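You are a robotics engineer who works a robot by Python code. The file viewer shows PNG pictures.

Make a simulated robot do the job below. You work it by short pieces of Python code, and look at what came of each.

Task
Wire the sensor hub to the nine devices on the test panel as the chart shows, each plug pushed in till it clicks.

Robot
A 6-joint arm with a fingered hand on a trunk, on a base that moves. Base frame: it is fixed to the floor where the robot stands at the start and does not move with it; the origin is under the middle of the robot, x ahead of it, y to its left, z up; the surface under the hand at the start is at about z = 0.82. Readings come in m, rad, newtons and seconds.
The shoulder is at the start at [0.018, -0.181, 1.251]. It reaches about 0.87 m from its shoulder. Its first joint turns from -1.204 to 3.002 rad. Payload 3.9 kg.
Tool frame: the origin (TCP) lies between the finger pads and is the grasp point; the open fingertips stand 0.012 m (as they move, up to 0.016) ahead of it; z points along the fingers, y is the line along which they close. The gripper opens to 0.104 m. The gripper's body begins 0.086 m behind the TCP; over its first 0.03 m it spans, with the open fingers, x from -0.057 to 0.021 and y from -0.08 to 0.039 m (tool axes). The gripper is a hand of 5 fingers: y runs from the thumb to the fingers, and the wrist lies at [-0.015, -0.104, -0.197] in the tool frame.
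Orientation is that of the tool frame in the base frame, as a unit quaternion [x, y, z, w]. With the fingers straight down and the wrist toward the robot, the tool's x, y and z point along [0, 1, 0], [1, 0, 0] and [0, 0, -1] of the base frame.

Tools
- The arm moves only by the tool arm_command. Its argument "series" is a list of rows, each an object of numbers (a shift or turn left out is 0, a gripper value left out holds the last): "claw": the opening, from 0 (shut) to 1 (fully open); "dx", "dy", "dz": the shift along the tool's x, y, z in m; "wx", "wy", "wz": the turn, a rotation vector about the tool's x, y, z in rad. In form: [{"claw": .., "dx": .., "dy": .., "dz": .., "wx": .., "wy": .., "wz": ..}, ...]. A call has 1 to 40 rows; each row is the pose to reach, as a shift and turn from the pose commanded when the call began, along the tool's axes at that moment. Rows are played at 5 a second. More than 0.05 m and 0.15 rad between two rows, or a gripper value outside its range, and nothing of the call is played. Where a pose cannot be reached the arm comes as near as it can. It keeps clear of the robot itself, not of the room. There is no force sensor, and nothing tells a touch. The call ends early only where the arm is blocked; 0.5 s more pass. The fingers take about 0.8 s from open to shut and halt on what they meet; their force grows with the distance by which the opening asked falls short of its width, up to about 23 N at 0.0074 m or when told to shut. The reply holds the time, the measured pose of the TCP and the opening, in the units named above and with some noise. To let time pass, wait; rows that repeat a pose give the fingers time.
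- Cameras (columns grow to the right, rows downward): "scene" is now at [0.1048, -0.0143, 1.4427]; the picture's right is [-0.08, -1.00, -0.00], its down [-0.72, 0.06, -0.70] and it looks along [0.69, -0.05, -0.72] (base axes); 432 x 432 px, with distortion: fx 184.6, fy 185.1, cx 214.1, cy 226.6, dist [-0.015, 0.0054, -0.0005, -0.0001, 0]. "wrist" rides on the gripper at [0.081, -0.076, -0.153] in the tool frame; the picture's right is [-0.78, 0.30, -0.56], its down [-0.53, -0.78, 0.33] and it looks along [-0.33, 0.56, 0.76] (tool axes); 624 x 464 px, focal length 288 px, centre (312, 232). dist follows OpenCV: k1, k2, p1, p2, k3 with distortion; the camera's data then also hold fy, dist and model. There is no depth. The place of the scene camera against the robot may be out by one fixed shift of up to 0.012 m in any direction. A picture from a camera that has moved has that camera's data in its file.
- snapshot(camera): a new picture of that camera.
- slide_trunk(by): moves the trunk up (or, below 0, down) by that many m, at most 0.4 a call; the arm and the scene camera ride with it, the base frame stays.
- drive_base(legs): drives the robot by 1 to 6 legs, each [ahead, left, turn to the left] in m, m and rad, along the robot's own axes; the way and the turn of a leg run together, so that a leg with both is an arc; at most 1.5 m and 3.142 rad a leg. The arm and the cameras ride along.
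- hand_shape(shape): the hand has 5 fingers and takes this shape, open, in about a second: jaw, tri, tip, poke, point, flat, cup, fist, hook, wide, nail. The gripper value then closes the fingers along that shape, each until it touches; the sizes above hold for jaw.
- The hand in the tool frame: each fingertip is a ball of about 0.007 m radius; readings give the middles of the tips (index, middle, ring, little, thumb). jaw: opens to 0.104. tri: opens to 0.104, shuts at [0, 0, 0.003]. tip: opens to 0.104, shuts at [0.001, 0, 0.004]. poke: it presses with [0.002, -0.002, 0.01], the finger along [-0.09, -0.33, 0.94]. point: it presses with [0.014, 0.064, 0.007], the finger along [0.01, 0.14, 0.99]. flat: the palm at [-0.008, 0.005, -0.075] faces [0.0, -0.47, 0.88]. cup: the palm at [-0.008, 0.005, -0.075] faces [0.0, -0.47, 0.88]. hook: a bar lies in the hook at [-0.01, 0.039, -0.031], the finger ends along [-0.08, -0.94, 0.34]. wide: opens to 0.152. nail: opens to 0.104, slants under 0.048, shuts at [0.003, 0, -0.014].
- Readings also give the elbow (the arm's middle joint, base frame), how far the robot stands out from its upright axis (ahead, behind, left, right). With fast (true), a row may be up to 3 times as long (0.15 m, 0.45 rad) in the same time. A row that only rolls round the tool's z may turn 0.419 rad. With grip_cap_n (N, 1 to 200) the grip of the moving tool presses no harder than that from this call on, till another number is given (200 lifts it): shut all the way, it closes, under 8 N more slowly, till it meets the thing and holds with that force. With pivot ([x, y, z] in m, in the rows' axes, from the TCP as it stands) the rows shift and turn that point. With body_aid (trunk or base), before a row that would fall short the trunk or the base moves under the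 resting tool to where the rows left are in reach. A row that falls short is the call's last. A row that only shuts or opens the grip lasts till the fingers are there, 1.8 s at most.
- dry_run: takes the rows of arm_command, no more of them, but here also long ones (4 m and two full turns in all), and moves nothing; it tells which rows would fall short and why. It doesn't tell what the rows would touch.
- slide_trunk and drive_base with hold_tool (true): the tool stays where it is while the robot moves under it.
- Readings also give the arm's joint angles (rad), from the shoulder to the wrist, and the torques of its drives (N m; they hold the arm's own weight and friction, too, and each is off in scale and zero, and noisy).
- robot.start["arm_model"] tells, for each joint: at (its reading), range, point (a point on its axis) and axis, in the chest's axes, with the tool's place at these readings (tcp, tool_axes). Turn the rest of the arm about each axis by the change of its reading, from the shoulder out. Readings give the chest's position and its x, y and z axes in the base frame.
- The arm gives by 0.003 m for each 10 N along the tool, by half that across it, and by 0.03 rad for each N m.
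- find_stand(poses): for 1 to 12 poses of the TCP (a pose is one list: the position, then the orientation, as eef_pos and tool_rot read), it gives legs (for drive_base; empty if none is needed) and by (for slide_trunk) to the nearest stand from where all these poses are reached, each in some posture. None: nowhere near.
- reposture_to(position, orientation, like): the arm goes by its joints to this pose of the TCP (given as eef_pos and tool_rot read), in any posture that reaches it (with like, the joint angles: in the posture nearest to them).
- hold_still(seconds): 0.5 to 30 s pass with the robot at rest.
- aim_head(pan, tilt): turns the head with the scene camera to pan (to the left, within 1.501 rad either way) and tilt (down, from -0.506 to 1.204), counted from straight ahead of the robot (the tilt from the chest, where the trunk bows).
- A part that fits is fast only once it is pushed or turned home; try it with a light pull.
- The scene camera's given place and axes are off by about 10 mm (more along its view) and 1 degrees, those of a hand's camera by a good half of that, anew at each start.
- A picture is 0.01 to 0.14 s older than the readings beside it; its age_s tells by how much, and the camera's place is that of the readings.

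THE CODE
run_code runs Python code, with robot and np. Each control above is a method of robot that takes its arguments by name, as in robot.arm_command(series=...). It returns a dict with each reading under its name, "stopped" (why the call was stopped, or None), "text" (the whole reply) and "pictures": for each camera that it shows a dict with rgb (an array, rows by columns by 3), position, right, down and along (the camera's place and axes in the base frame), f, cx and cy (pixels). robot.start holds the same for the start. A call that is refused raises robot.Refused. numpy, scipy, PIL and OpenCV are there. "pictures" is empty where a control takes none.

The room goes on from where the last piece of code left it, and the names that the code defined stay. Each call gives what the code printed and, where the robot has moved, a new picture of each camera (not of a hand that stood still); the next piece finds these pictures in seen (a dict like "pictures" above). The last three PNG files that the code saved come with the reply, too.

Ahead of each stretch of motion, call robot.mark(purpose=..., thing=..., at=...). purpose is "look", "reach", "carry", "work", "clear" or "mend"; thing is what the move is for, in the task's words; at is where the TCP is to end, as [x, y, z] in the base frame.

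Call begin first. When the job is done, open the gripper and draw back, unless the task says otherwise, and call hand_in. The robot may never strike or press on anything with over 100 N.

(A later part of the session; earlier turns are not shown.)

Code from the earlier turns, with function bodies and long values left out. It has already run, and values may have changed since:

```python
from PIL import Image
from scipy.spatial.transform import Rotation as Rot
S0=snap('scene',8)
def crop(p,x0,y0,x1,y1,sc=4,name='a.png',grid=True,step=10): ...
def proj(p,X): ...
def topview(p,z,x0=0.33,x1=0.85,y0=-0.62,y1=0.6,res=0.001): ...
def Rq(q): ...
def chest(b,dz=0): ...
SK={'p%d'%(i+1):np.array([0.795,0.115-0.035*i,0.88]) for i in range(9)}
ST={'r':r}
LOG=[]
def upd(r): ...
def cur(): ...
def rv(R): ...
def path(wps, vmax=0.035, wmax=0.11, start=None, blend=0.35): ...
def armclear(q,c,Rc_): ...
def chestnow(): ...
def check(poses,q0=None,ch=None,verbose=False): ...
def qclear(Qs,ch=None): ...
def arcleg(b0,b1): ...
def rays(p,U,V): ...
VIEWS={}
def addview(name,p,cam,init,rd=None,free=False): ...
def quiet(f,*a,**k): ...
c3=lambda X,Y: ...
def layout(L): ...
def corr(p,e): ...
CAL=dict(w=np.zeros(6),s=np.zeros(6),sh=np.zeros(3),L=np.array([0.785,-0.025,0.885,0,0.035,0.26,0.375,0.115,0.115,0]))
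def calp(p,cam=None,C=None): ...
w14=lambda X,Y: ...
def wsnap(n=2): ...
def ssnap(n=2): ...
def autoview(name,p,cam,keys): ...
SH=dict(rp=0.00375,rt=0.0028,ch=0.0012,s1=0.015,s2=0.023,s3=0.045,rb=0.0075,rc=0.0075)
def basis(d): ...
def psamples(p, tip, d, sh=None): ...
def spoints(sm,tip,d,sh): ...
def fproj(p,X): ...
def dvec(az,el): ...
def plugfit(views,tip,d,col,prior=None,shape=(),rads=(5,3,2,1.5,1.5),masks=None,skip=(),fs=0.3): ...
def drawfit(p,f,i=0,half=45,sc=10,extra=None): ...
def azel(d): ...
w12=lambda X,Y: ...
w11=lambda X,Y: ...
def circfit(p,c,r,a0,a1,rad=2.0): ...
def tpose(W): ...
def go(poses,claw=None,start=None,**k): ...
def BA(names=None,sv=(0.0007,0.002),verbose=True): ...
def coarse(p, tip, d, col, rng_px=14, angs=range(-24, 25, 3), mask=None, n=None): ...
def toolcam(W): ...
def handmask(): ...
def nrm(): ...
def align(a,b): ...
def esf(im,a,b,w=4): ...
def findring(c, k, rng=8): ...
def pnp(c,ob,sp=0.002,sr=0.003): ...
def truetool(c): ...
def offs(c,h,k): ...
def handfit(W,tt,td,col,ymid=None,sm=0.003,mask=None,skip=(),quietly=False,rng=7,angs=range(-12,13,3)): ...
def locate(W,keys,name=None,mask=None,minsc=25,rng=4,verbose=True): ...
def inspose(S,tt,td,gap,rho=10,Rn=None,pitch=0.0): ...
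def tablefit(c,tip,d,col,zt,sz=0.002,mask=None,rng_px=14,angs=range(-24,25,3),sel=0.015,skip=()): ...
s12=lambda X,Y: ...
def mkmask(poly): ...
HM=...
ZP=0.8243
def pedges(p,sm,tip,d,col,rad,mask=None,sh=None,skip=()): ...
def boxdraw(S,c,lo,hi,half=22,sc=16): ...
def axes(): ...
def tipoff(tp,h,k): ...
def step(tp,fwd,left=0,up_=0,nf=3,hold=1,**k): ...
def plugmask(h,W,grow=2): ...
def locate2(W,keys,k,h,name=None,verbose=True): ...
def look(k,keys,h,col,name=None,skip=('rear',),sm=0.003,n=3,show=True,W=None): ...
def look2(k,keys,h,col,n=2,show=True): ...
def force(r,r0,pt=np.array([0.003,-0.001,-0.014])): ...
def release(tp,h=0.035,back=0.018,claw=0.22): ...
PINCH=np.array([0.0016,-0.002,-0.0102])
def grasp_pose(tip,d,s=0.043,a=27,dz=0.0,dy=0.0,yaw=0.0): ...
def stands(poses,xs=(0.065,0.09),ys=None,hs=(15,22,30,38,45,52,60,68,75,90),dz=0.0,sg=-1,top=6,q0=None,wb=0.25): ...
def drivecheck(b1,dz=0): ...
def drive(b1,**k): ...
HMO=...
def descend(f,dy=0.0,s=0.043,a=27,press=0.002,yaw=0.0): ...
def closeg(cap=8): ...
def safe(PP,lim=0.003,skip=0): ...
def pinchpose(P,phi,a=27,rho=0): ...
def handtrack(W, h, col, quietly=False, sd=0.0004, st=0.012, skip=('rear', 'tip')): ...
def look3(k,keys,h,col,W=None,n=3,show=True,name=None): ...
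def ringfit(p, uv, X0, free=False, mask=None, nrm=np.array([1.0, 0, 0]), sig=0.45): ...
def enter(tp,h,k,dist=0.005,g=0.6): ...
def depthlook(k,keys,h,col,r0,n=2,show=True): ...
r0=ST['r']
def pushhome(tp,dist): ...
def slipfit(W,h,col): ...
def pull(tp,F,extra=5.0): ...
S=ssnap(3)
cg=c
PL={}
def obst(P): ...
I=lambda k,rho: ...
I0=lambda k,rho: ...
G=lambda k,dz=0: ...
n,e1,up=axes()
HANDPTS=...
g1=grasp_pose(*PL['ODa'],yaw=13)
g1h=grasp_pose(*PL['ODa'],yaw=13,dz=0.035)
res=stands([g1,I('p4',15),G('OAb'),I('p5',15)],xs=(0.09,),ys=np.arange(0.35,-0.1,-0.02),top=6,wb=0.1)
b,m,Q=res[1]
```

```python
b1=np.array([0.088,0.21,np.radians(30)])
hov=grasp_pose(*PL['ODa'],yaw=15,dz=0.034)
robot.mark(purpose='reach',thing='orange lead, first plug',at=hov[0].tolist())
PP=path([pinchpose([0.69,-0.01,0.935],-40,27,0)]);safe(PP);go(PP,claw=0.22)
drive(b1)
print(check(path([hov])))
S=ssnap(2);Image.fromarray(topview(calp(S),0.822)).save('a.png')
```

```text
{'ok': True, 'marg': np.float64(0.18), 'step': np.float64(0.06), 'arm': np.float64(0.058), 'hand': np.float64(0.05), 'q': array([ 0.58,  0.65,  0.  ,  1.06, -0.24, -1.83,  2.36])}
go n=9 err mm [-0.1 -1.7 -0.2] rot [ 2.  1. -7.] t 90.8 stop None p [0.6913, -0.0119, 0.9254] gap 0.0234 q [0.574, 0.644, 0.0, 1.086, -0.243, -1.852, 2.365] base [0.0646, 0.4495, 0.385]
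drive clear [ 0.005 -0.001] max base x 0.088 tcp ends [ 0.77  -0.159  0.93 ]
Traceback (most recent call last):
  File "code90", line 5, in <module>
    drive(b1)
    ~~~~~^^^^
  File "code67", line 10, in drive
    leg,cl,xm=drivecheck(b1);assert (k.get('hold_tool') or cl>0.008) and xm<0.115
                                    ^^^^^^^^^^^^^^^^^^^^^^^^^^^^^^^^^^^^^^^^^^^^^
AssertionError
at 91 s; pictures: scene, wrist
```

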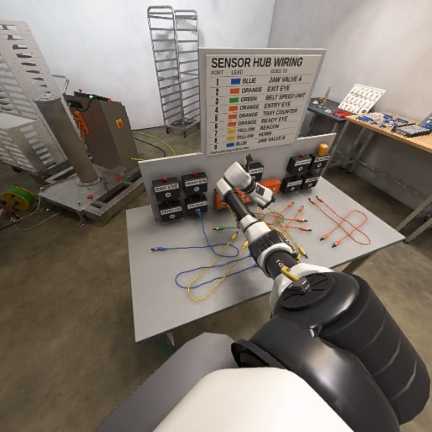

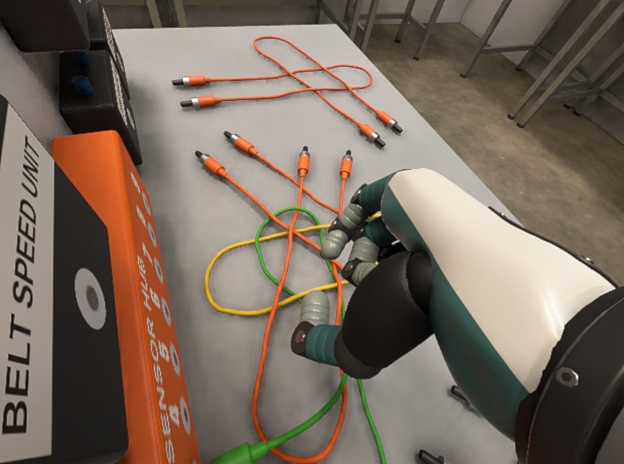

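```python
g1=grasp_pose(*PL['ODa'],yaw=15)
res=stands([g1,hov,I('p4',15),G('OAb'),I('p5',15)],xs=(0.085,),ys=np.arange(0.27,0.1,-0.02),hs=(22,25),top=8,wb=0.1)
drivecheck([0.085,0.19,np.radians(23)])
W=wsnap(2);c=locate(W,['p4','p5','p6','p7','belt'],mask=HMO);cg2=c
for k in ['ODa','ODb','OCa','OCb','OAa','OAb','OBa','OBb']:
    f=tablefit(c,*PL[k],'orange',ZP,0.0005,rng_px=10,angs=range(-9,10,3))
    PL[k]=(f['tip']*[1,1,0]+[0,0,ZP],dvec(np.arctan2(f['d'][1],f['d'][0]),0))
crop(W,170,120,430,464,3,'a.png')
```

```text
0.065 0.45 h22 m=-1.00 
0.085 0.19 h25 m=0.25 [[0.68, 0.51, 0.6, -0.32, -1.63, 2.67], [0.64, 0.54, 0.77, -0.29, -1.76, 2.62], [0.48, 0.26, 1.35, -0.29, -1.58, 2.11], [-0.04, 1.0, 0.91, 0.31, -0.78, 2.02], [0.44, 0.34, 1.37, -0.21, -1.57, 2.1]]
0.085 0.15 h22 m=0.22 [[0.75, 0.39, 0.57, -0.42, -1.66, 2.7], [0.72, 0.41, 0.74, -0.41, -1.78, 2.64], [0.57, 0.1, 1.24, -0.44, -1.55, 2.1], [0.03, 0.91, 1.05, 0.18, -0.91, 2.03], [0.53, 0.18, 1.28, -0.36, -1.55, 2.07]]
0.085 0.17 h25 m=0.22 [[0.67, 0.48, 0.64, -0.33, -1.67, 2.69], [0.64, 0.51, 0.8, -0.31, -1.79, 2.63], [0.5, 0.21, 1.32, -0.34, -1.58, 2.11], [-0.09, 1.0, 1.01, 0.29, -0.83, 2.09], [0.46, 0.29, 1.36, -0.26, -1.58, 2.1]]
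0.085 0.13 h22 m=0.20 [[0.75, 0.35, 0.59, -0.44, -1.69, 2.72], [0.72, 0.37, 0.75, -0.43, -1.8, 2.65], [0.59, 0.06, 1.21, -0.48, -1.54, 2.11], [0.01, 0.9, 1.12, 0.16, -0.97, 2.07], [0.55, 0.13, 1.26, -0.4, -1.55, 2.09]]
0.085 0.21 h25 m=0.20 [[0.7, 0.54, 0.55, -0.31, -1.59, 2.66], [0.65, 0.57, 0.73, -0.28, -1.72, 2.61], [0.45, 0.3, 1.36, -0.25, -1.58, 2.1], [0.05, 0.99, 0.79, 0.33, -0.72, 1.92], [0.42, 0.39, 1.38, -0.16, -1.56, 2.1]]
0.085 0.17 h22 m=0.18 [[0.76, 0.42, 0.53, -0.41, -1.62, 2.69], [0.72, 0.44, 0.71, -0.39, -1.75, 2.62], [0.55, 0.14, 1.27, -0.4, -1.55, 2.08], [0.07, 0.92, 0.96, 0.21, -0.86, 1.98], [0.51, 0.22, 1.3, -0.32, -1.55, 2.07]]
0.085 0.15 h25 m=0.19 [[0.67, 0.45, 0.67, -0.35, -1.71, 2.7], [0.64, 0.47, 0.82, -0.33, -1.82, 2.65], [0.52, 0.16, 1.3, -0.39, -1.58, 2.12], [-0.12, 1.0, 1.09, 0.26, -0.89, 2.15], [0.48, 0.25, 1.34, -0.3, -1.58, 2.11]]
0.085 0.11 h22 m=0.18 [[0.75, 0.32, 0.61, -0.45, -1.72, 2.73], [0.73, 0.34, 0.76, -0.45, -1.83, 2.67], [0.61, 0.02, 1.17, -0.52, -1.54, 2.13], [-0.0, 0.88, 1.18, 0.13, -1.02, 2.1], [0.57, 0.09, 1.23, -0.45, -1.55, 2.1]]
drive clear [0.035 0.039] max base x 0.085 tcp ends [ 0.717 -0.259  0.93 ]
rings {'p4': 0.02, 'p5': 0.03, 'p6': 0.04, 'p7': 0.02, 'belt': 0.0} e [1.  0.4 1.  0.1 0.1 0.3]
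plug [ 0.7335 -0.2624  0.8225] z30 0.8242 [-64.2  -3.3] n 56 rms 0.30 sc 2712 | in tool mid [ 95.5 145.8 160.8] [0.788 0.405 0.463]
plug [ 0.6904 -0.2902  0.8242] z30 0.8244 [-59.6  -0.5] n 58 rms 0.30 sc 2783 | in tool mid [ 81.3 197.7 153.6] [0.838 0.33  0.435]
plug [ 0.5913 -0.2383  0.8235] z30 0.8241 [-116.4   -1.1] n 67 rms 0.26 sc 2739 | in tool mid [  7.6 197.9 116.5] [0.207 0.971 0.124]
plug [ 0.5329 -0.2158  0.8239] z30 0.8244 [-123.8   -1. ] n 69 rms 0.31 sc 2731 | in tool mid [-40.6 217.7  91.5] [0.094 0.993 0.066]
plug [ 0.7363 -0.3641  0.8236] z30 0.8243 [ 0.6 -1.4] n 53 rms 0.24 sc 2591 | in tool mid [161.4 261.7 194.1] [ 0.662 -0.654  0.365]
plug [ 0.739  -0.4192  0.8236] z30 0.8243 [-1.6 -1.3] n 65 rms 0.30 sc 2598 | in tool mid [194.2 300.9 210.8] [ 0.685 -0.625  0.374]
plug [ 0.4722 -0.2148  0.8238] z30 0.8244 [107.2  -1. ] n 55 rms 0.31 sc 2511 | in tool mid [-49.9 314.4  86.6] [-0.761 -0.537 -0.365]
plug [ 0.4252 -0.2375  0.8241] z30 0.8244 [106.   -0.5] n 55 rms 0.37 sc 2485 | in tool mid [-69.1 362.8  76.8] [-0.746 -0.555 -0.368]
at 91 s; pictures: a.png
```

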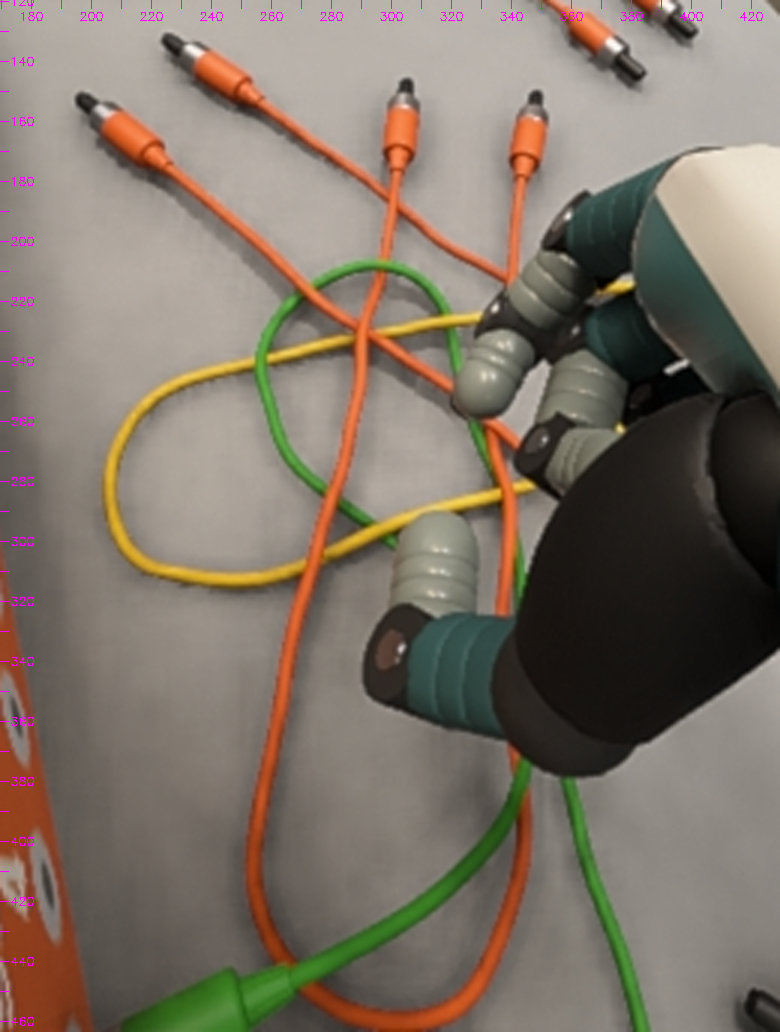

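```python
hov=grasp_pose(*PL['ODa'],yaw=15,dz=0.032)
robot.mark(purpose='reach',thing='orange lead, first plug',at=hov[0].tolist())
drive(np.array([0.082,0.185,np.radians(24.3)]))
W=wsnap(2);c=locate(W,['jvb','tray','horn','beacon','p9','p8'],mask=HMO)
f=tablefit(c,*PL['ODa'],'orange',ZP,0.001,mask=HMO,rng_px=20,angs=range(-9,10,3),skip=('rear',))
print(f['tp'][0],cur()[0],rv(f['tp'][1]@cur()[1].T))
```

```text
drive clear [0.033 0.033] max base x 0.082 tcp ends [ 0.724 -0.25   0.93 ]
t 93.8 stop None p [0.7276, -0.2579, 0.9245] gap 0.0234 q [0.574, 0.644, 0.0, 1.084, -0.243, -1.85, 2.363] base [0.0827, 0.1804, 0.423]
NO RINGS
numpy/_core/fromnumeric.py:3860: RuntimeWarning: Mean of empty slice.
  return _methods._mean(a, axis=axis, dtype=dtype,
plug [ 0.7408 -0.2449  0.8237] z30 0.8243 [-55.2  -1.1] n 0 rms nan sc 997 | in tool mid [-78.  -31.1  73.2] [0.843 0.294 0.45 ]
[ 0.7285 -0.2607  0.925 ] [ 0.7276 -0.2579  0.9245] [0.0015 0.0011 0.0006]
at 94 s; pictures: scene, wrist
```

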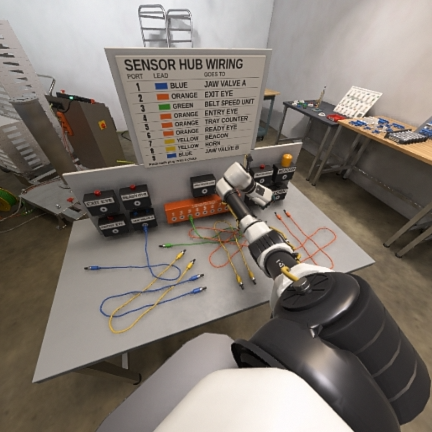

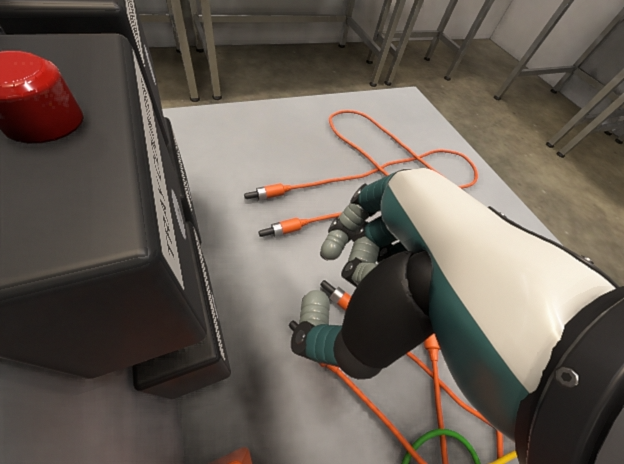

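```python
for k in['OAa','OAb']:
    f=tablefit(c,*PL[k],'orange',ZP,0.0005,mask=HMO,rng_px=8,angs=range(-6,7,3));print((f['tip']-PL[k][0])*1e3)
hov=grasp_pose(*PL['ODa'],yaw=15,dz=0.03)
PP=path([hov],vmax=0.025);print(check(PP))
ck=check(PP);assert ck['ok'] and ck['arm']>0.008 and ck['hand']>0.01
go(PP,claw=0.22,start=truetool(c))
W=wsnap(2);c=locate(W,['jvb','tray','horn','beacon','p9','p8'],mask=HMO)
f=tablefit(c,*PL['ODa'],'orange',ZP,0.001,mask=HMO,rng_px=12,angs=range(-9,10,3),skip=('rear',))
Image.fromarray(drawfit(c,f,0,55,9)).save('a.png')
S=ssnap(3);crop(S,190,150,300,260,8,'b.png')
```

```text
plug [ 0.7372 -0.3652  0.8235] z30 0.8238 [ 2.8 -0.5] n 61 rms 0.38 sc 2617 | in tool mid [ -7.7 101.9 109.3] [ 0.669 -0.655  0.351]
[ 0.8921 -1.1487 -0.779 ]
plug [ 0.74   -0.4205  0.8239] z30 0.8243 [ 0.8 -0.8] n 57 rms 0.19 sc 2598 | in tool mid [ 24.2 142.5 124.9] [ 0.687 -0.628  0.366]
[ 1.066  -1.2572 -0.417 ]
{'ok': True, 'marg': np.float64(0.19), 'step': np.float64(0.09), 'arm': np.float64(0.014), 'hand': np.float64(0.036), 'q': array([ 0.67,  0.51,  0.  ,  0.74, -0.33, -1.74,  2.62])}
go n=5 err mm [ 0.7 -4.5 -0.5] rot [ 2. -2. -4.] t 95.1 stop None p [0.7147, -0.2229, 0.845] gap 0.0234 q [0.651, 0.496, 0.0, 0.791, -0.328, -1.778, 2.627] base [0.0828, 0.1804, 0.423]
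NO RINGS
plug [ 0.7331 -0.2616  0.8227] z30 0.8242 [-64.4  -2.8] n 52 rms 0.19 sc 2595 | in tool mid [-5.4  0.2 19.1] [0.837 0.261 0.482]
at 95 s; pictures: scene, wrist, a.png, b.png
```

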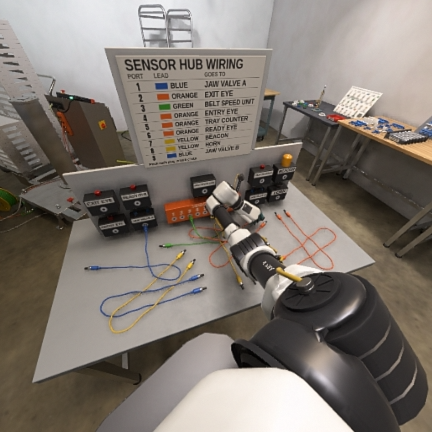

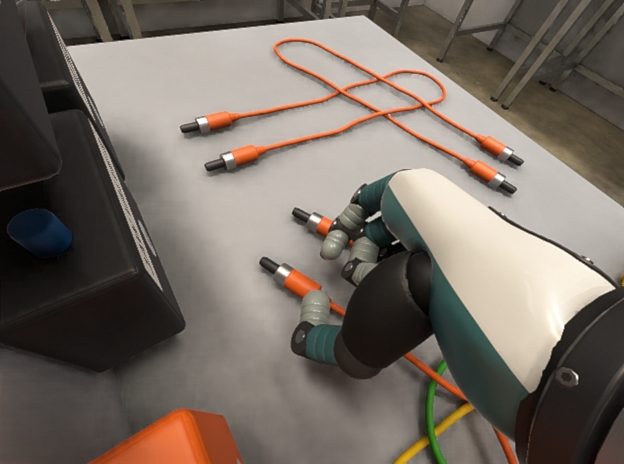

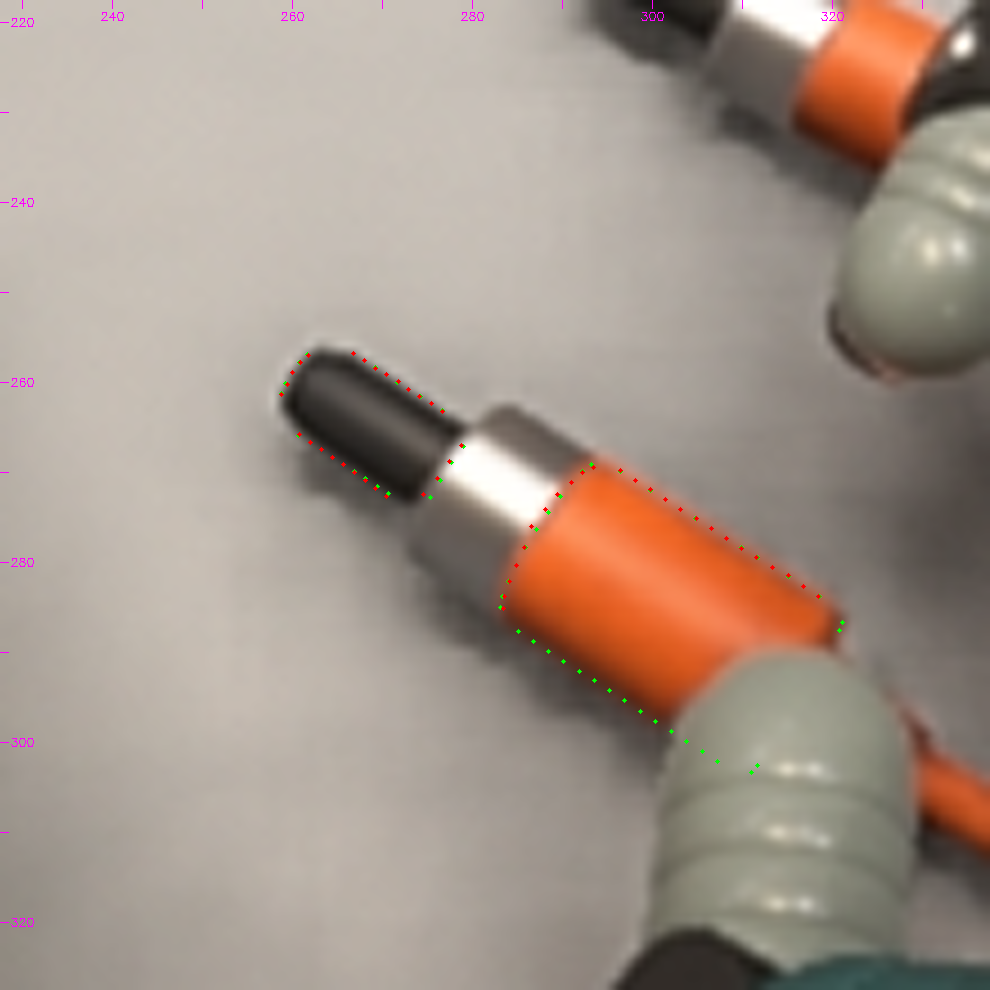

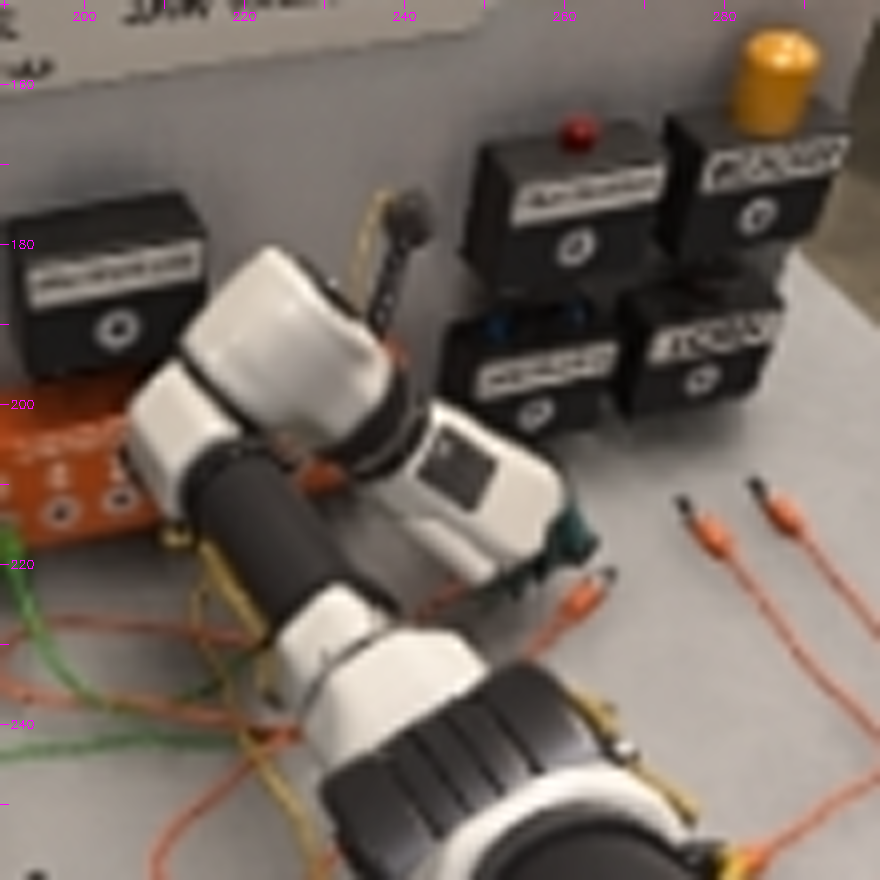

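```python
ra=ST['r']
gp,gR=descend(f,s=0.0415,yaw=14.5)
print(force(ST['r'],ra))
closeg()
W=wsnap(2);h=handfit(W,f['tp'][1].T@(f['tip']-gp),gR.T@f['d'],'orange',skip=('rear',),angs=range(-21,10,3))
Image.fromarray(drawfit(h['cW'],h,0,55,9)).save('a.png')
```

```text
go n=6 err mm [-1.6 -0.6 -2. ] rot [ 0.  1. -2.] t 96.6 stop None p [0.7173, -0.2273, 0.8143] gap 0.0234 q [0.714, 0.476, 0.0, 0.59, -0.353, -1.648, 2.681] base [0.0827, 0.1804, 0.423]
  tips [0.0031, 0.0186, -0.0139] [0.0024, -0.0189, -0.015] tq [14.29, 7.34, -0.17, 4.19, -0.9, -0.25, 0.0]
(array([ 0.6, -0.1, -2.2]), array([-0.72,  0.91,  0.88,  0.08, -0.02, -0.01]))
closed gap 0.0111 [0.0045, 0.0117, -0.0144] [0.0032, -0.0139, -0.0156]
in hand tip [37.4  4.2  6.3] mid [  4.9  -2.  -12.4] yaw 9.3 tilt 29.9 n 53 rms 0.21 sd 0.78
at 98 s; pictures: scene, wrist, a.png
```

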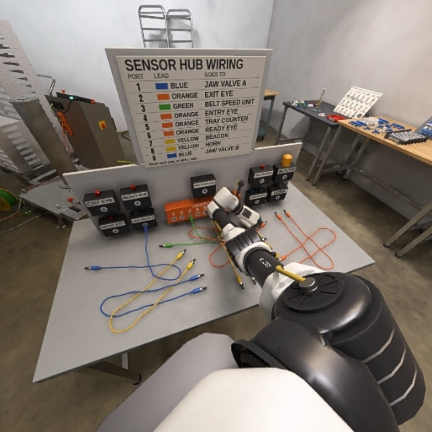

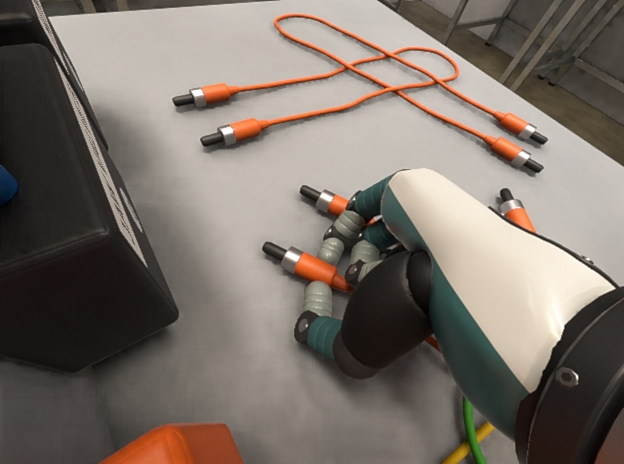

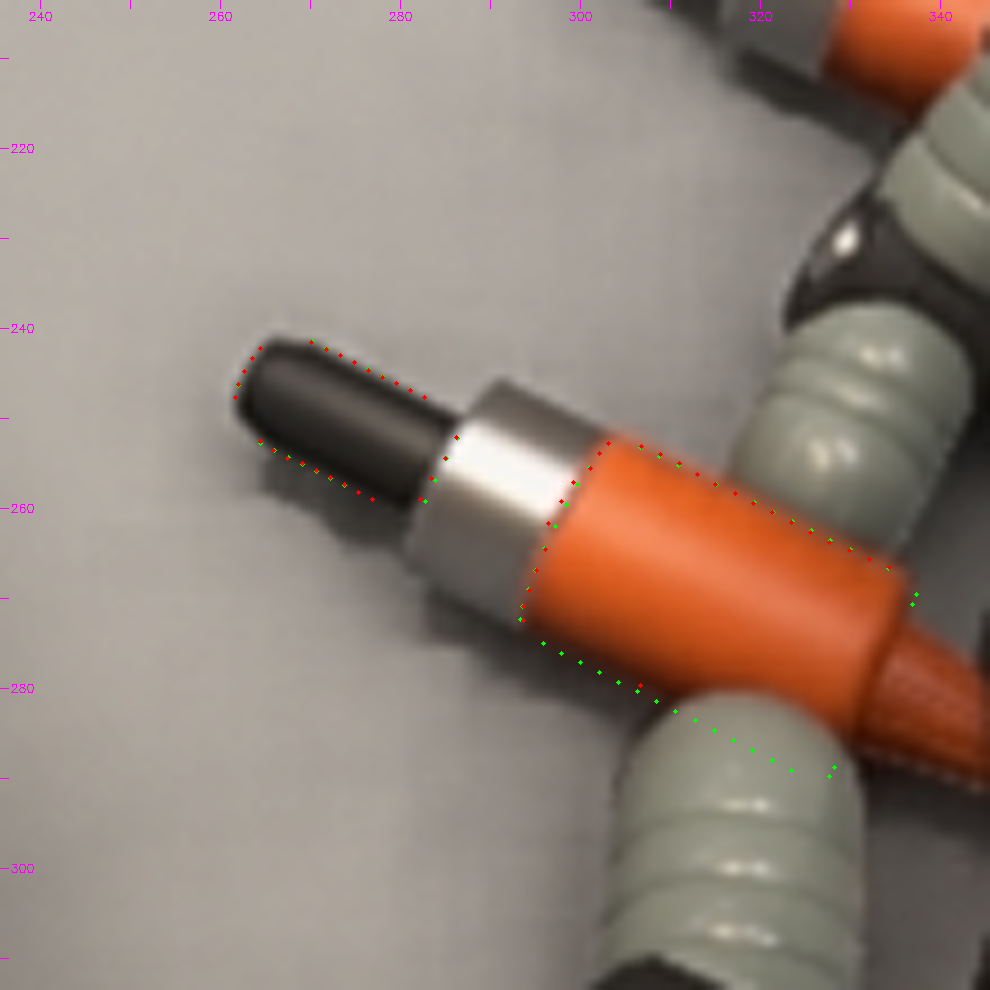

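```python
print(SH)
cH=f['cW'];Wc=W
for sk in[('rear',),()]:
  for m in(HMO,):
    g=plugfit([cH],f['tip'],f['d'],'orange',prior=lambda t,d:[(d[2]+0.03)/0.05],rads=(1.5,1.5,1.5),masks=[m],skip=sk);print(sk,g['tip']-0.03*g['d'],azel(g['d']),g['n'],g['rms'],g['sd'].round(2))
for k in['OAa','OAb']:
    g=plugfit([cH],*PL[k],'orange',prior=lambda t,d:[(d[2]+0.03)/0.05],rads=(3,2,1.5,1.5),masks=[HMO],skip=('rear',));print(k,g['tip']-0.03*g['d'],azel(g['d']),g['n'],g['rms'],g['sd'].round(2))
tp=truetool(calp(W));print(tp[0]+tp[1]@(h['tip']-0.03*h['d']),azel(tp[1]@h['d']))
```

```text
{'rp': np.float64(0.00392787072234582), 'rt': 0.0028, 'ch': 0.0012, 's1': np.float64(0.01652777725016757), 's2': np.float64(0.02504691829612281), 's3': 0.0476, 'rb': np.float64(0.007396315366533489), 'rc': 0.0075}
('rear',) [ 0.7211 -0.2333  0.8273] [-65.4  -4.6] 52 0.1595836786200182 [0.26 0.58 1.18 0.18 0.48]
() [ 0.7206 -0.2339  0.8258] [-65.   -3.9] 54 0.17308590415605074 [0.14 0.25 0.56 0.1  0.29]
OAa [ 0.706  -0.3629  0.8258] [-1.2 -3.4] 57 0.21020794129850365 [0.22 0.72 0.72 0.54 0.76]
OAb [ 0.7088 -0.4168  0.8258] [-1.4 -1.5] 61 0.1504506863517022 [0.21 0.92 0.72 0.59 0.65]
[ 0.7207 -0.2335  0.827 ] [-59.3  -2.9]
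at 98 s; pictures: none, as the robot has not moved
```

```python
cC=calp(W)
for nm,cc,mk,t0,d0 in[('hover',cH,HMO,f['tip'],f['d']),('closed',cC,HM,tp[0]+tp[1]@h['tip'],tp[1]@h['d']),('OAa',cH,HMO,*PL['OAa']),('OAb',cH,HMO,*PL['OAb'])]:
    g=plugfit([cc],t0,d0,'orange',prior=lambda t,d:[(t[2]-0.03*d[2]-0.8244)/0.0001,(d[2]+0.035)/0.03],shape=('s1','s2','rb','rp'),rads=(3,2,1.5,1.5),masks=[mk],skip=('rear',))
    print(nm,g['tip'],azel(g['d']),g['n'],'%.2f'%g['rms'],{k:round(float(g['sh'][k])*1e3,2) for k in('s1','s2','rb','rp')},g['sd'].round(2))
```

```text
hover [ 0.7333 -0.2613  0.8231] [-62.4  -2.5] 61 0.25 {'s1': 15.97, 's2': 24.48, 'rb': 6.42, 'rp': 3.91} [0.21 0.31 0.76 0.22 0.89 0.34 0.32 0.04 0.04]
closed [ 0.7354 -0.2605  0.8231] [-59.1  -2.5] 52 0.19 {'s1': 16.42, 's2': 25.44, 'rb': 7.52, 'rp': 3.96} [0.22 0.29 0.64 0.27 0.76 0.29 0.3  0.13 0.03]
OAa [ 0.7357 -0.3641  0.8234] [ 0.2 -1.9] 51 0.22 {'s1': 16.53, 's2': 24.93, 'rb': 7.53, 'rp': 3.97} [ 0.11  0.75  0.75  0.65  0.97 40.    0.22  0.07  0.04]
OAb [ 0.7385 -0.4185  0.8242] [ 0.2 -0.3] 61 0.14 {'s1': 16.53, 's2': 24.97, 'rb': 7.51, 'rp': 3.91} [ 0.1   0.92  0.71  0.84  0.96 40.    0.25  0.05  0.04]
at 98 s; pictures: none, as the robot has not moved
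```

```python
SH0=dict(SH)
def tipmid(r): t=np.array(r['fingertips']);return (t[0]+t[4])/2
def gripref(W,col,tt,td,el=-1.2,dz=0.0,show=True):
    # plug just pinched and still on the table: pose in the hand, and its outline as this camera sees it
    global SH;SH=dict(SH0)
    h=handfit(W,tt,td,col,skip=('rear',),angs=range(-12,13,3));c=calp(W);tp=truetool(c);ct=toolcam(W)
    up=tp[1].T@np.array([0,0,1.]);z=ZP+0.0001+dz-tp[0][2]
    pri=lambda t,d:[((t-0.03*d)@up-z)/0.0002,(d@up-np.radians(el))/0.01]
    g=plugfit([ct],h['tip'],h['d'],col,prior=lambda t,d:np.array(pri(t,d))*5,rads=(2,1.5),masks=[HM],skip=('rear',))
    g=plugfit([ct],g['tip'],g['d'],col,prior=pri,shape=('s1','s2','rb','rp'),rads=(1.5,1.5),masks=[HM],skip=('rear',))
    g['cW']=ct;g['mid']=g['tip']-0.038*g['d'];g['fm']=tipmid(W['rd']);g['col']=col;report(g,'ref');print('  shape',{k:round(float(g['sh'][k])*1e3,2) for k in('s1','s2','rb','rp')})
    if show: Image.fromarray(drawfit(ct,g,0,55,9)).save('a.png')
    return g
def report(f,nm):
    s=(f['tip']-f['fm'])@f['d'];P=f['tip']-s*f['d']
    print(nm,'tip',(f['tip']*1e3).round(1),'s %.1f'%(s*1e3),'axis-tips',((P-f['fm'])*1e3).round(1),'yaw %.1f tilt %.1f'%(np.degrees(np.arcsin(f['d'][1])),np.degrees(np.arctan2(f['d'][2],f['d'][0]))),'n',f['n'],'rms %.2f'%f['rms'],'sd',f['sd'][:3].round(2))
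def track(W,h,sd=0.0005,st=0.04,skip=('rear',),rng=8,angs=range(-12,13,3)):
    global SH;SH=dict(h['sh']);col=h['col'];c=toolcam(W);tt,td=h['tip'],h['d'];nn=np.array([-td[2],0,td[0]])/np.hypot(td[0],td[2]);fm=tipmid(W['rd']);P0=tt-0.042*td+(fm-h['fm'])*0.7
    t,dd,sc=coarse(c,tt,td,col,rng_px=rng,angs=angs,n=nn)
    pri=lambda w:(lambda t,d:[((t-0.042*d)-P0)@nn/(sd*w),d@nn/(st*w)])
    f=plugfit([c],t,dd,col,prior=pri(0.3),rads=(2,1.5),masks=[HM],skip=skip)
    f=plugfit([c],f['tip'],f['d'],col,prior=pri(1),rads=(1.5,1.5),masks=[HM],skip=skip);f['cW']=c;f['mid']=f['tip']-0.038*f['d'];f['fm']=fm;f['col']=col;report(f,'track');return f
def see(k,keys,h,n=3,W=None,**kw):
    W=W or wsnap(n);hh=track(W,h,**kw);c=locate2(W,keys,k,hh);tp=offs(c,hh,k)
    Image.fromarray(drawfit(hh['cW'],hh,0,55,9,extra=[proj(c,SK[k])])).save('a.png');return W,c,hh,tp
hr=gripref(W,'orange',h['tip'],h['d'],el=-2.8)
tp=truetool(calp(W))
pre=inspose(SK['p4'],hr['tip'],hr['d'],0.014,rho=25,pitch=0.5)
mid=inspose(SK['p6'],hr['tip'],hr['d'],0.07,rho=15,pitch=0.5)
w1=(tp[0]+[-0.004,0.002,0.022],tp[1]);w2=pinchpose([0.675,-0.15,0.89],-25,27,5)
PP=path([w1,w2,(mid[0]+[0,0.01,0.025],mid[1]),(pre[0]+[-0.02,-0.002,0.006],pre[1]),pre],vmax=0.028,wmax=0.10,start=tp)
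ck=check(PP[1:]);print(len(PP),ck);assert ck['ok'] and ck['arm']>0.008 and ck['hand']>0.004 and ck['marg']>0.05
robot.mark(purpose='carry',thing='orange lead to hub port 4',at=pre[0].tolist())
go(PP,start=tp)
W,c,h,tp=see('p4',['p1','p2','p5','p6','p7'],hr)
```

```text
in hand tip [37.4  4.1  6.2] mid [  5.   -2.1 -12.6] yaw 9.4 tilt 30.0 n 53 rms 0.20 sd 0.78
ref tip [36.8  5.6  8.9] s 41.0 axis-tips [-2.2  0.2  3.7] yaw 9.1 tilt 29.9 n 53 rms 0.19 sd [0.12 0.19 0.34]
  shape {'s1': 16.48, 's2': 25.49, 'rb': 7.42, 'rp': 3.96}
17 {'ok': True, 'marg': np.float64(0.12), 'step': np.float64(0.31), 'arm': np.float64(0.029), 'hand': np.float64(0.029), 'q': array([ 0.28,  0.34,  0.  ,  1.63, -0.05, -1.46,  2.1 ])}
go n=17 err mm [-0.9 -1.6  1.4] rot [-1. -1. -1.] t 102.3 stop None p [0.7385, 0.0292, 0.8552] gap 0.0111 q [0.283, 0.319, 0.0, 1.63, -0.066, -1.47, 2.094] base [0.0827, 0.1804, 0.423]
track tip [36.   3.  11.1] s 42.5 axis-tips [-2.4  0.6  3.9] yaw 4.8 tilt 30.9 n 57 rms 0.37 sd [0.13 0.18 0.34]
rings {'p1': 0.05, 'p2': 0.11, 'p5': 0.05, 'p6': 0.03, 'p7': 0.04, 'p4': 0.09} e [-0.4 -0.  -0.8  1.6  0.4 -0.4] sd z 0.1
tip vs p4: gap 12.9 left 1.6 up -3.9 | axis yaw 4.4 pitch 1.6
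at 103 s; pictures: scene, wrist, a.png
```

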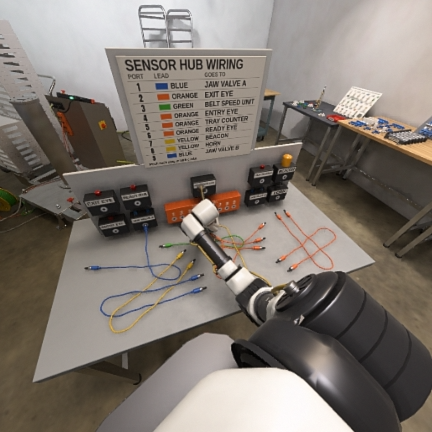

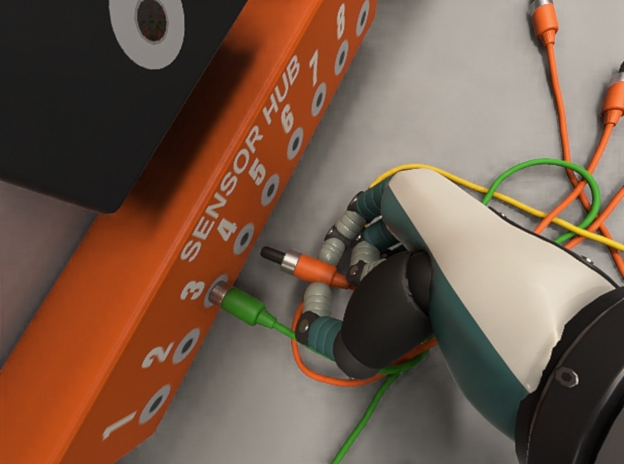

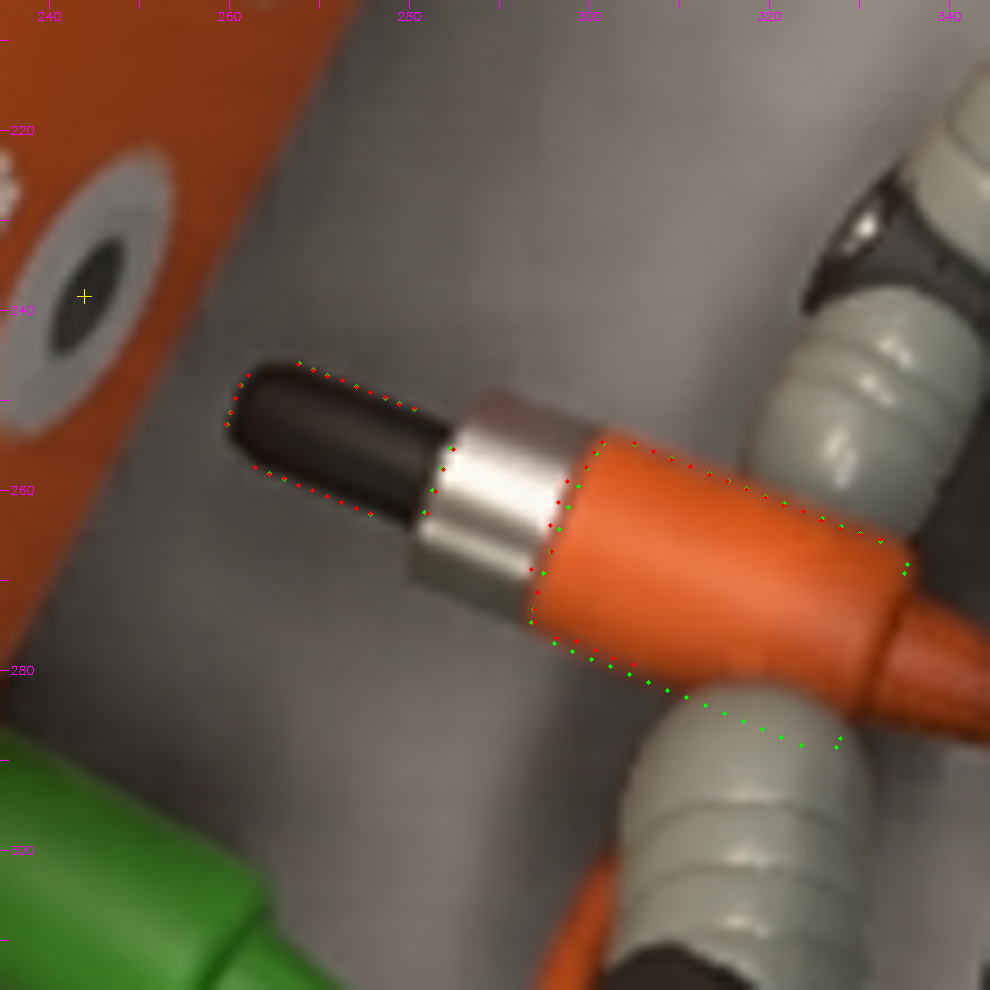

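```python
def spread(W,c,h,k):
    global SH
    ct=toolcam(W);td=h['d'];nn=np.array([-td[2],0,td[0]])/np.hypot(td[0],td[2]);P0=h['tip']-0.042*td
    for nm,sh,shape,sd,skip in[('ref',h['sh'],(),0.0005,('rear',)),('SH0',SH0,(),0.0005,('rear',)),('SH0 free',SH0,(),0.01,('rear',)),('SH0 free rear',SH0,(),0.01,()),('shape s2 rb',SH0,('s2','rb'),0.0005,('rear',)),('shape all',SH0,('s1','s2','rb','rp'),0.0005,('rear',))]:
        SH=dict(sh);g=plugfit([ct],h['tip'],td,h['col'],prior=lambda t,d:[((t-0.042*d)-P0)@nn/sd,d@nn/0.1],shape=shape,rads=(1.5,1.5,1.5),masks=[HM],skip=skip);g['fm']=h['fm']
        report(g,nm);offs(c,g,k)
        if shape: print('   ',{k_:round(float(g['sh'][k_])*1e3,2) for k_ in shape})
    SH=dict(SH0)
spread(W,c,h,'p4')
crop(W,190,215,370,345,7,'b.png')
```

```text
ref tip [35.9  3.2 11.5] s 42.6 axis-tips [-2.7  0.9  4.5] yaw 4.5 tilt 30.5 n 57 rms 0.35 sd [0.13 0.18 0.34]
tip vs p4: gap 12.8 left 1.6 up -4.3 | axis yaw 4.4 pitch 2.0
SH0 tip [36.2  2.6 10.3] s 42.2 axis-tips [-2.4  0.7  4.1] yaw 4.1 tilt 29.6 n 57 rms 0.35 sd [0.13 0.18 0.34]
tip vs p4: gap 13.2 left 1.6 up -3.0 | axis yaw 4.4 pitch 3.0
SH0 free tip [36.1  2.9 10.8] s 42.3 axis-tips [-2.8  1.2  4.9] yaw 3.7 tilt 29.1 n 57 rms 0.34 sd [0.17 0.32 0.63]
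tip vs p4: gap 13.0 left 1.6 up -3.5 | axis yaw 4.5 pitch 3.7
SH0 free rear tip [36.2  2.6 10.3] s 42.1 axis-tips [-2.3  0.6  4. ] yaw 4.1 tilt 29.7 n 59 rms 0.34 sd [0.14 0.18 0.31]
tip vs p4: gap 13.2 left 1.6 up -2.9 | axis yaw 4.4 pitch 2.9
shape s2 rb tip [36.1  2.7 10.6] s 42.3 axis-tips [-2.3  1.1  3.9] yaw 3.6 tilt 30.3 n 57 rms 0.26 sd [0.15 0.23 0.42]
tip vs p4: gap 13.1 left 1.7 up -3.3 | axis yaw 5.2 pitch 2.6
    {'s2': 25.14, 'rb': 6.95}
shape all tip [35.8  3.3 11.7] s 42.7 axis-tips [-2.5  1.1  3.9] yaw 4.3 tilt 31.8 n 57 rms 0.25 sd [0.46 0.77 1.43]
tip vs p4: gap 12.7 left 1.7 up -4.5 | axis yaw 5.1 pitch 1.0
    {'s1': 16.88, 's2': 25.51, 'rb': 6.96, 'rp': 3.96}
at 103 s; pictures: b.png
```

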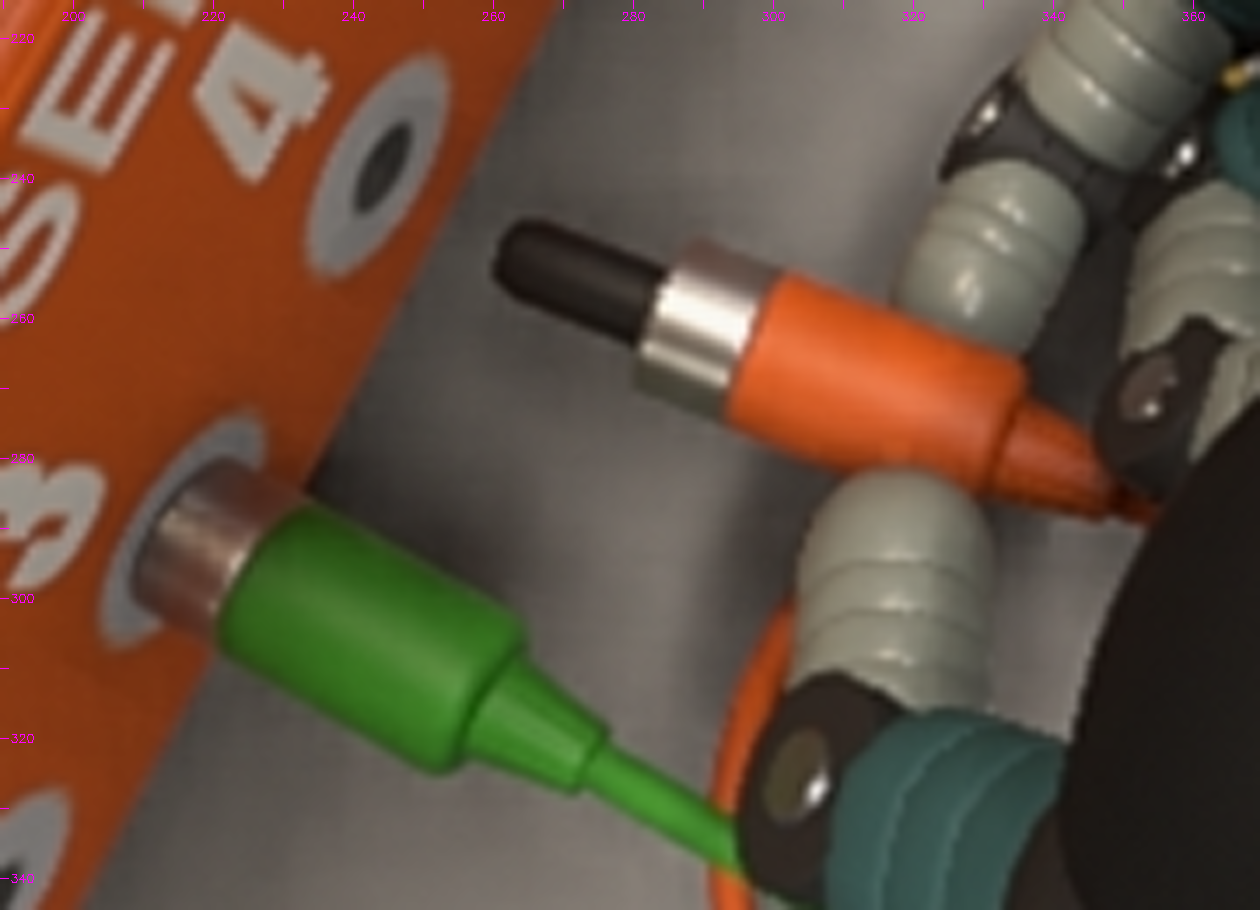

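```python
_pedges0=pedges
def pedges(p,sm,tip,d,col,rad,mask=None,sh=None,skip=()):
    if 'near' in skip: sm=[x for x in sm if not(x[0]=='body' and x[3][1]<0)]
    return _pedges0(p,sm,tip,d,col,rad,mask,sh,skip)
SKP=('rear','near')
for sh in(hr['sh'],SH0):
    h2=track(W,dict(hr,sh=sh),skip=SKP);offs(c,h2,'p4')
def aim(tp,h,k,gap,g=0.85,pitch=0.5,yaw=0.0,dl=0.0,du=0.0,nf=4,rot=1.0,**kw):
    n,e1,up=axes();p0,R0=tp;tip0=p0+R0@h['tip'];o=tipoff(tp,h,k)
    w=rv(align(R0@h['d'],dvec(CAL['L'][3]+np.radians(yaw),np.radians(pitch))))*rot;s=(dl-g*o[1])*e1+(du-g*o[2])*up;PP=[]
    for i in range(nf):
        a=min(1,(i+1)/max(1,nf-1));R=Rot.from_rotvec(w*a).as_matrix()@R0;PP.append((tip0+a*s+(o[0]-gap)*n*(i+1)/nf-R@h['tip'],R))
    print('min hand clear',check(PP)['hand'])
    return go(PP+[PP[-1]],start=tp,**kw)
```

```text
track tip [36.   2.9 10.9] s 42.4 axis-tips [-2.2  0.4  3.7] yaw 4.9 tilt 31.0 n 52 rms 0.29 sd [0.13 0.18 0.35]
tip vs p4: gap 13.0 left 1.6 up -3.6 | axis yaw 4.3 pitch 1.4
track tip [36.3  2.4  9.8] s 42.0 axis-tips [-1.9  0.1  3.3] yaw 4.5 tilt 30.1 n 52 rms 0.26 sd [0.13 0.18 0.34]
tip vs p4: gap 13.4 left 1.6 up -2.4 | axis yaw 4.3 pitch 2.4
at 103 s; pictures: none, as the robot has not moved
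```

```python
hr['sh']={k:(hr['sh'][k]+SH0[k])/2 for k in SH0}
h=track(W,hr,skip=SKP);tp=offs(c,h,'p4')
robot.mark(purpose='work',thing='orange plug into hub port 4',at=(tp[0]+0.029*nrm()).tolist())
aim(tp,h,'p4',0.0022)
KEYS=['p1','p2','p5','p6','p7']
W,c,h,tp=see('p4',KEYS,h,skip=SKP,sd=0.0002,st=0.01,rng=5,angs=range(-6,7,3))
```

```text
track tip [36.2  2.6 10.3] s 42.2 axis-tips [-2.1  0.3  3.6] yaw 4.6 tilt 30.4 n 52 rms 0.27 sd [0.13 0.18 0.34]
tip vs p4: gap 13.2 left 1.6 up -3.0 | axis yaw 4.3 pitch 2.1
min hand clear 0.027
go n=5 err mm [ 1.6 -3.9 -2.1] rot [-1.  1. -0.] t 103.7 stop None p [0.7479, 0.0314, 0.8594] gap 0.0111 q [0.354, 0.291, 0.0, 1.562, -0.11, -1.522, 2.135] base [0.0828, 0.1804, 0.423]
track tip [35.9  2.5 10.7] s 42.2 axis-tips [-2.2  0.3  3.6] yaw 4.4 tilt 30.9 n 52 rms 0.27 sd [0.11 0.13 0.22]
rings {'p1': 0.06, 'p2': 0.15, 'p5': 0.06, 'p6': 0.02, 'p7': 0.07, 'p4': 0.09} e [1.1 0.3 0.3 1.9 1.3 0.1] sd z 0.1
tip vs p4: gap 3.0 left 1.2 up -0.6 | axis yaw 0.3 pitch 0.0
at 104 s; pictures: scene, wrist, a.png
```

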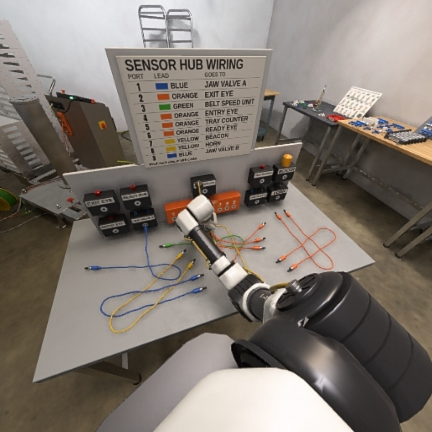

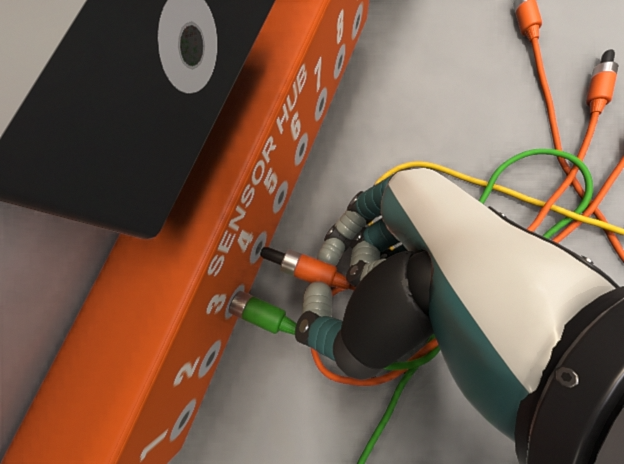

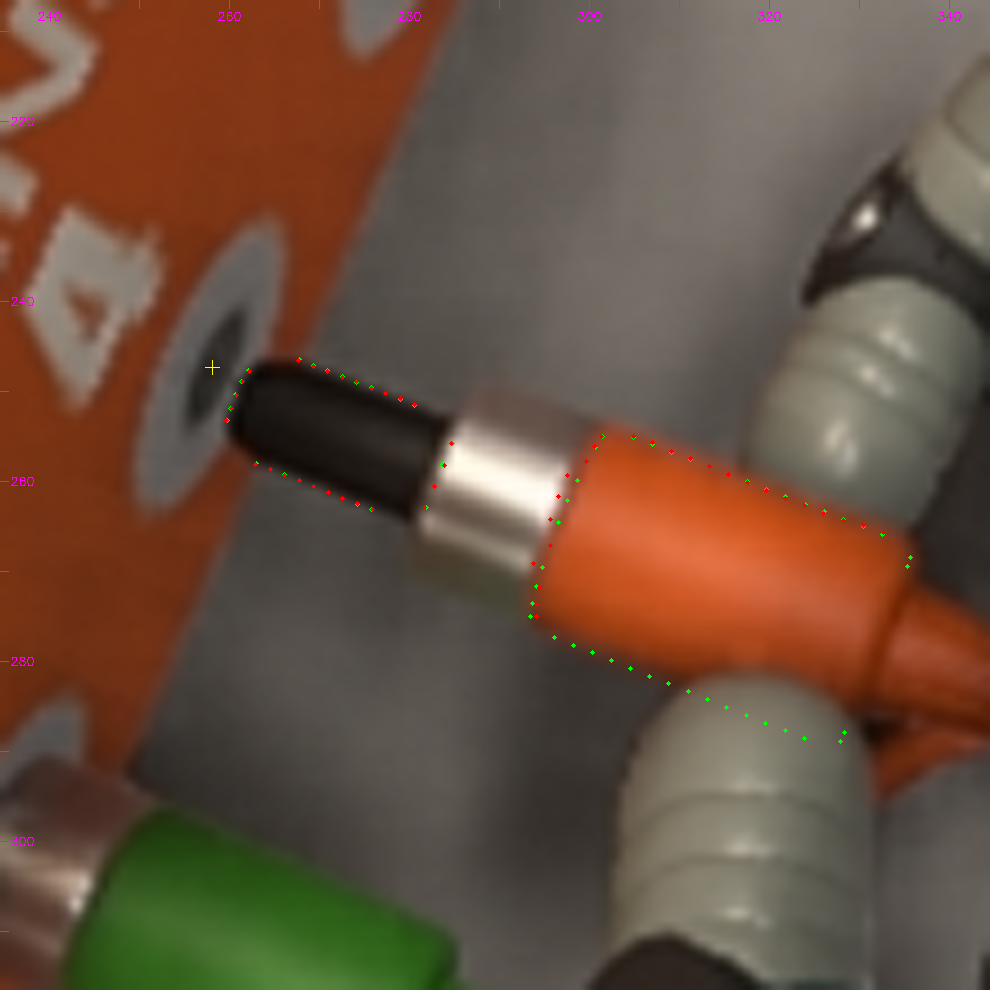

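```python
r0=ST['r'];enter(tp,h,'p4',g=0.75)
W,c,hh,tp,dep=depthlook('p4',KEYS,h,'orange',r0)
print(ST['r']['fingertips'][0],ST['r']['fingertips'][4])
```

```text
go n=4 err mm [-0.6 -2.3 -1.7] rot [1. 0. 2.] t 105.1 stop None p [0.7574, 0.0296, 0.8597] gap 0.0111 q [0.379, 0.295, 0.0, 1.527, -0.105, -1.508, 2.128] base [0.0827, 0.1804, 0.423]
depth 0.2 | slip 4.6 yaw -4.2 | tip left 2.6 up 1.7 | rms 0.44 rings 5 | F [2.6 0.9 0.7]
[0.0033, 0.0109, -0.0139] [0.0017, -0.0135, -0.015]
at 105 s; pictures: scene, wrist, a.png
```

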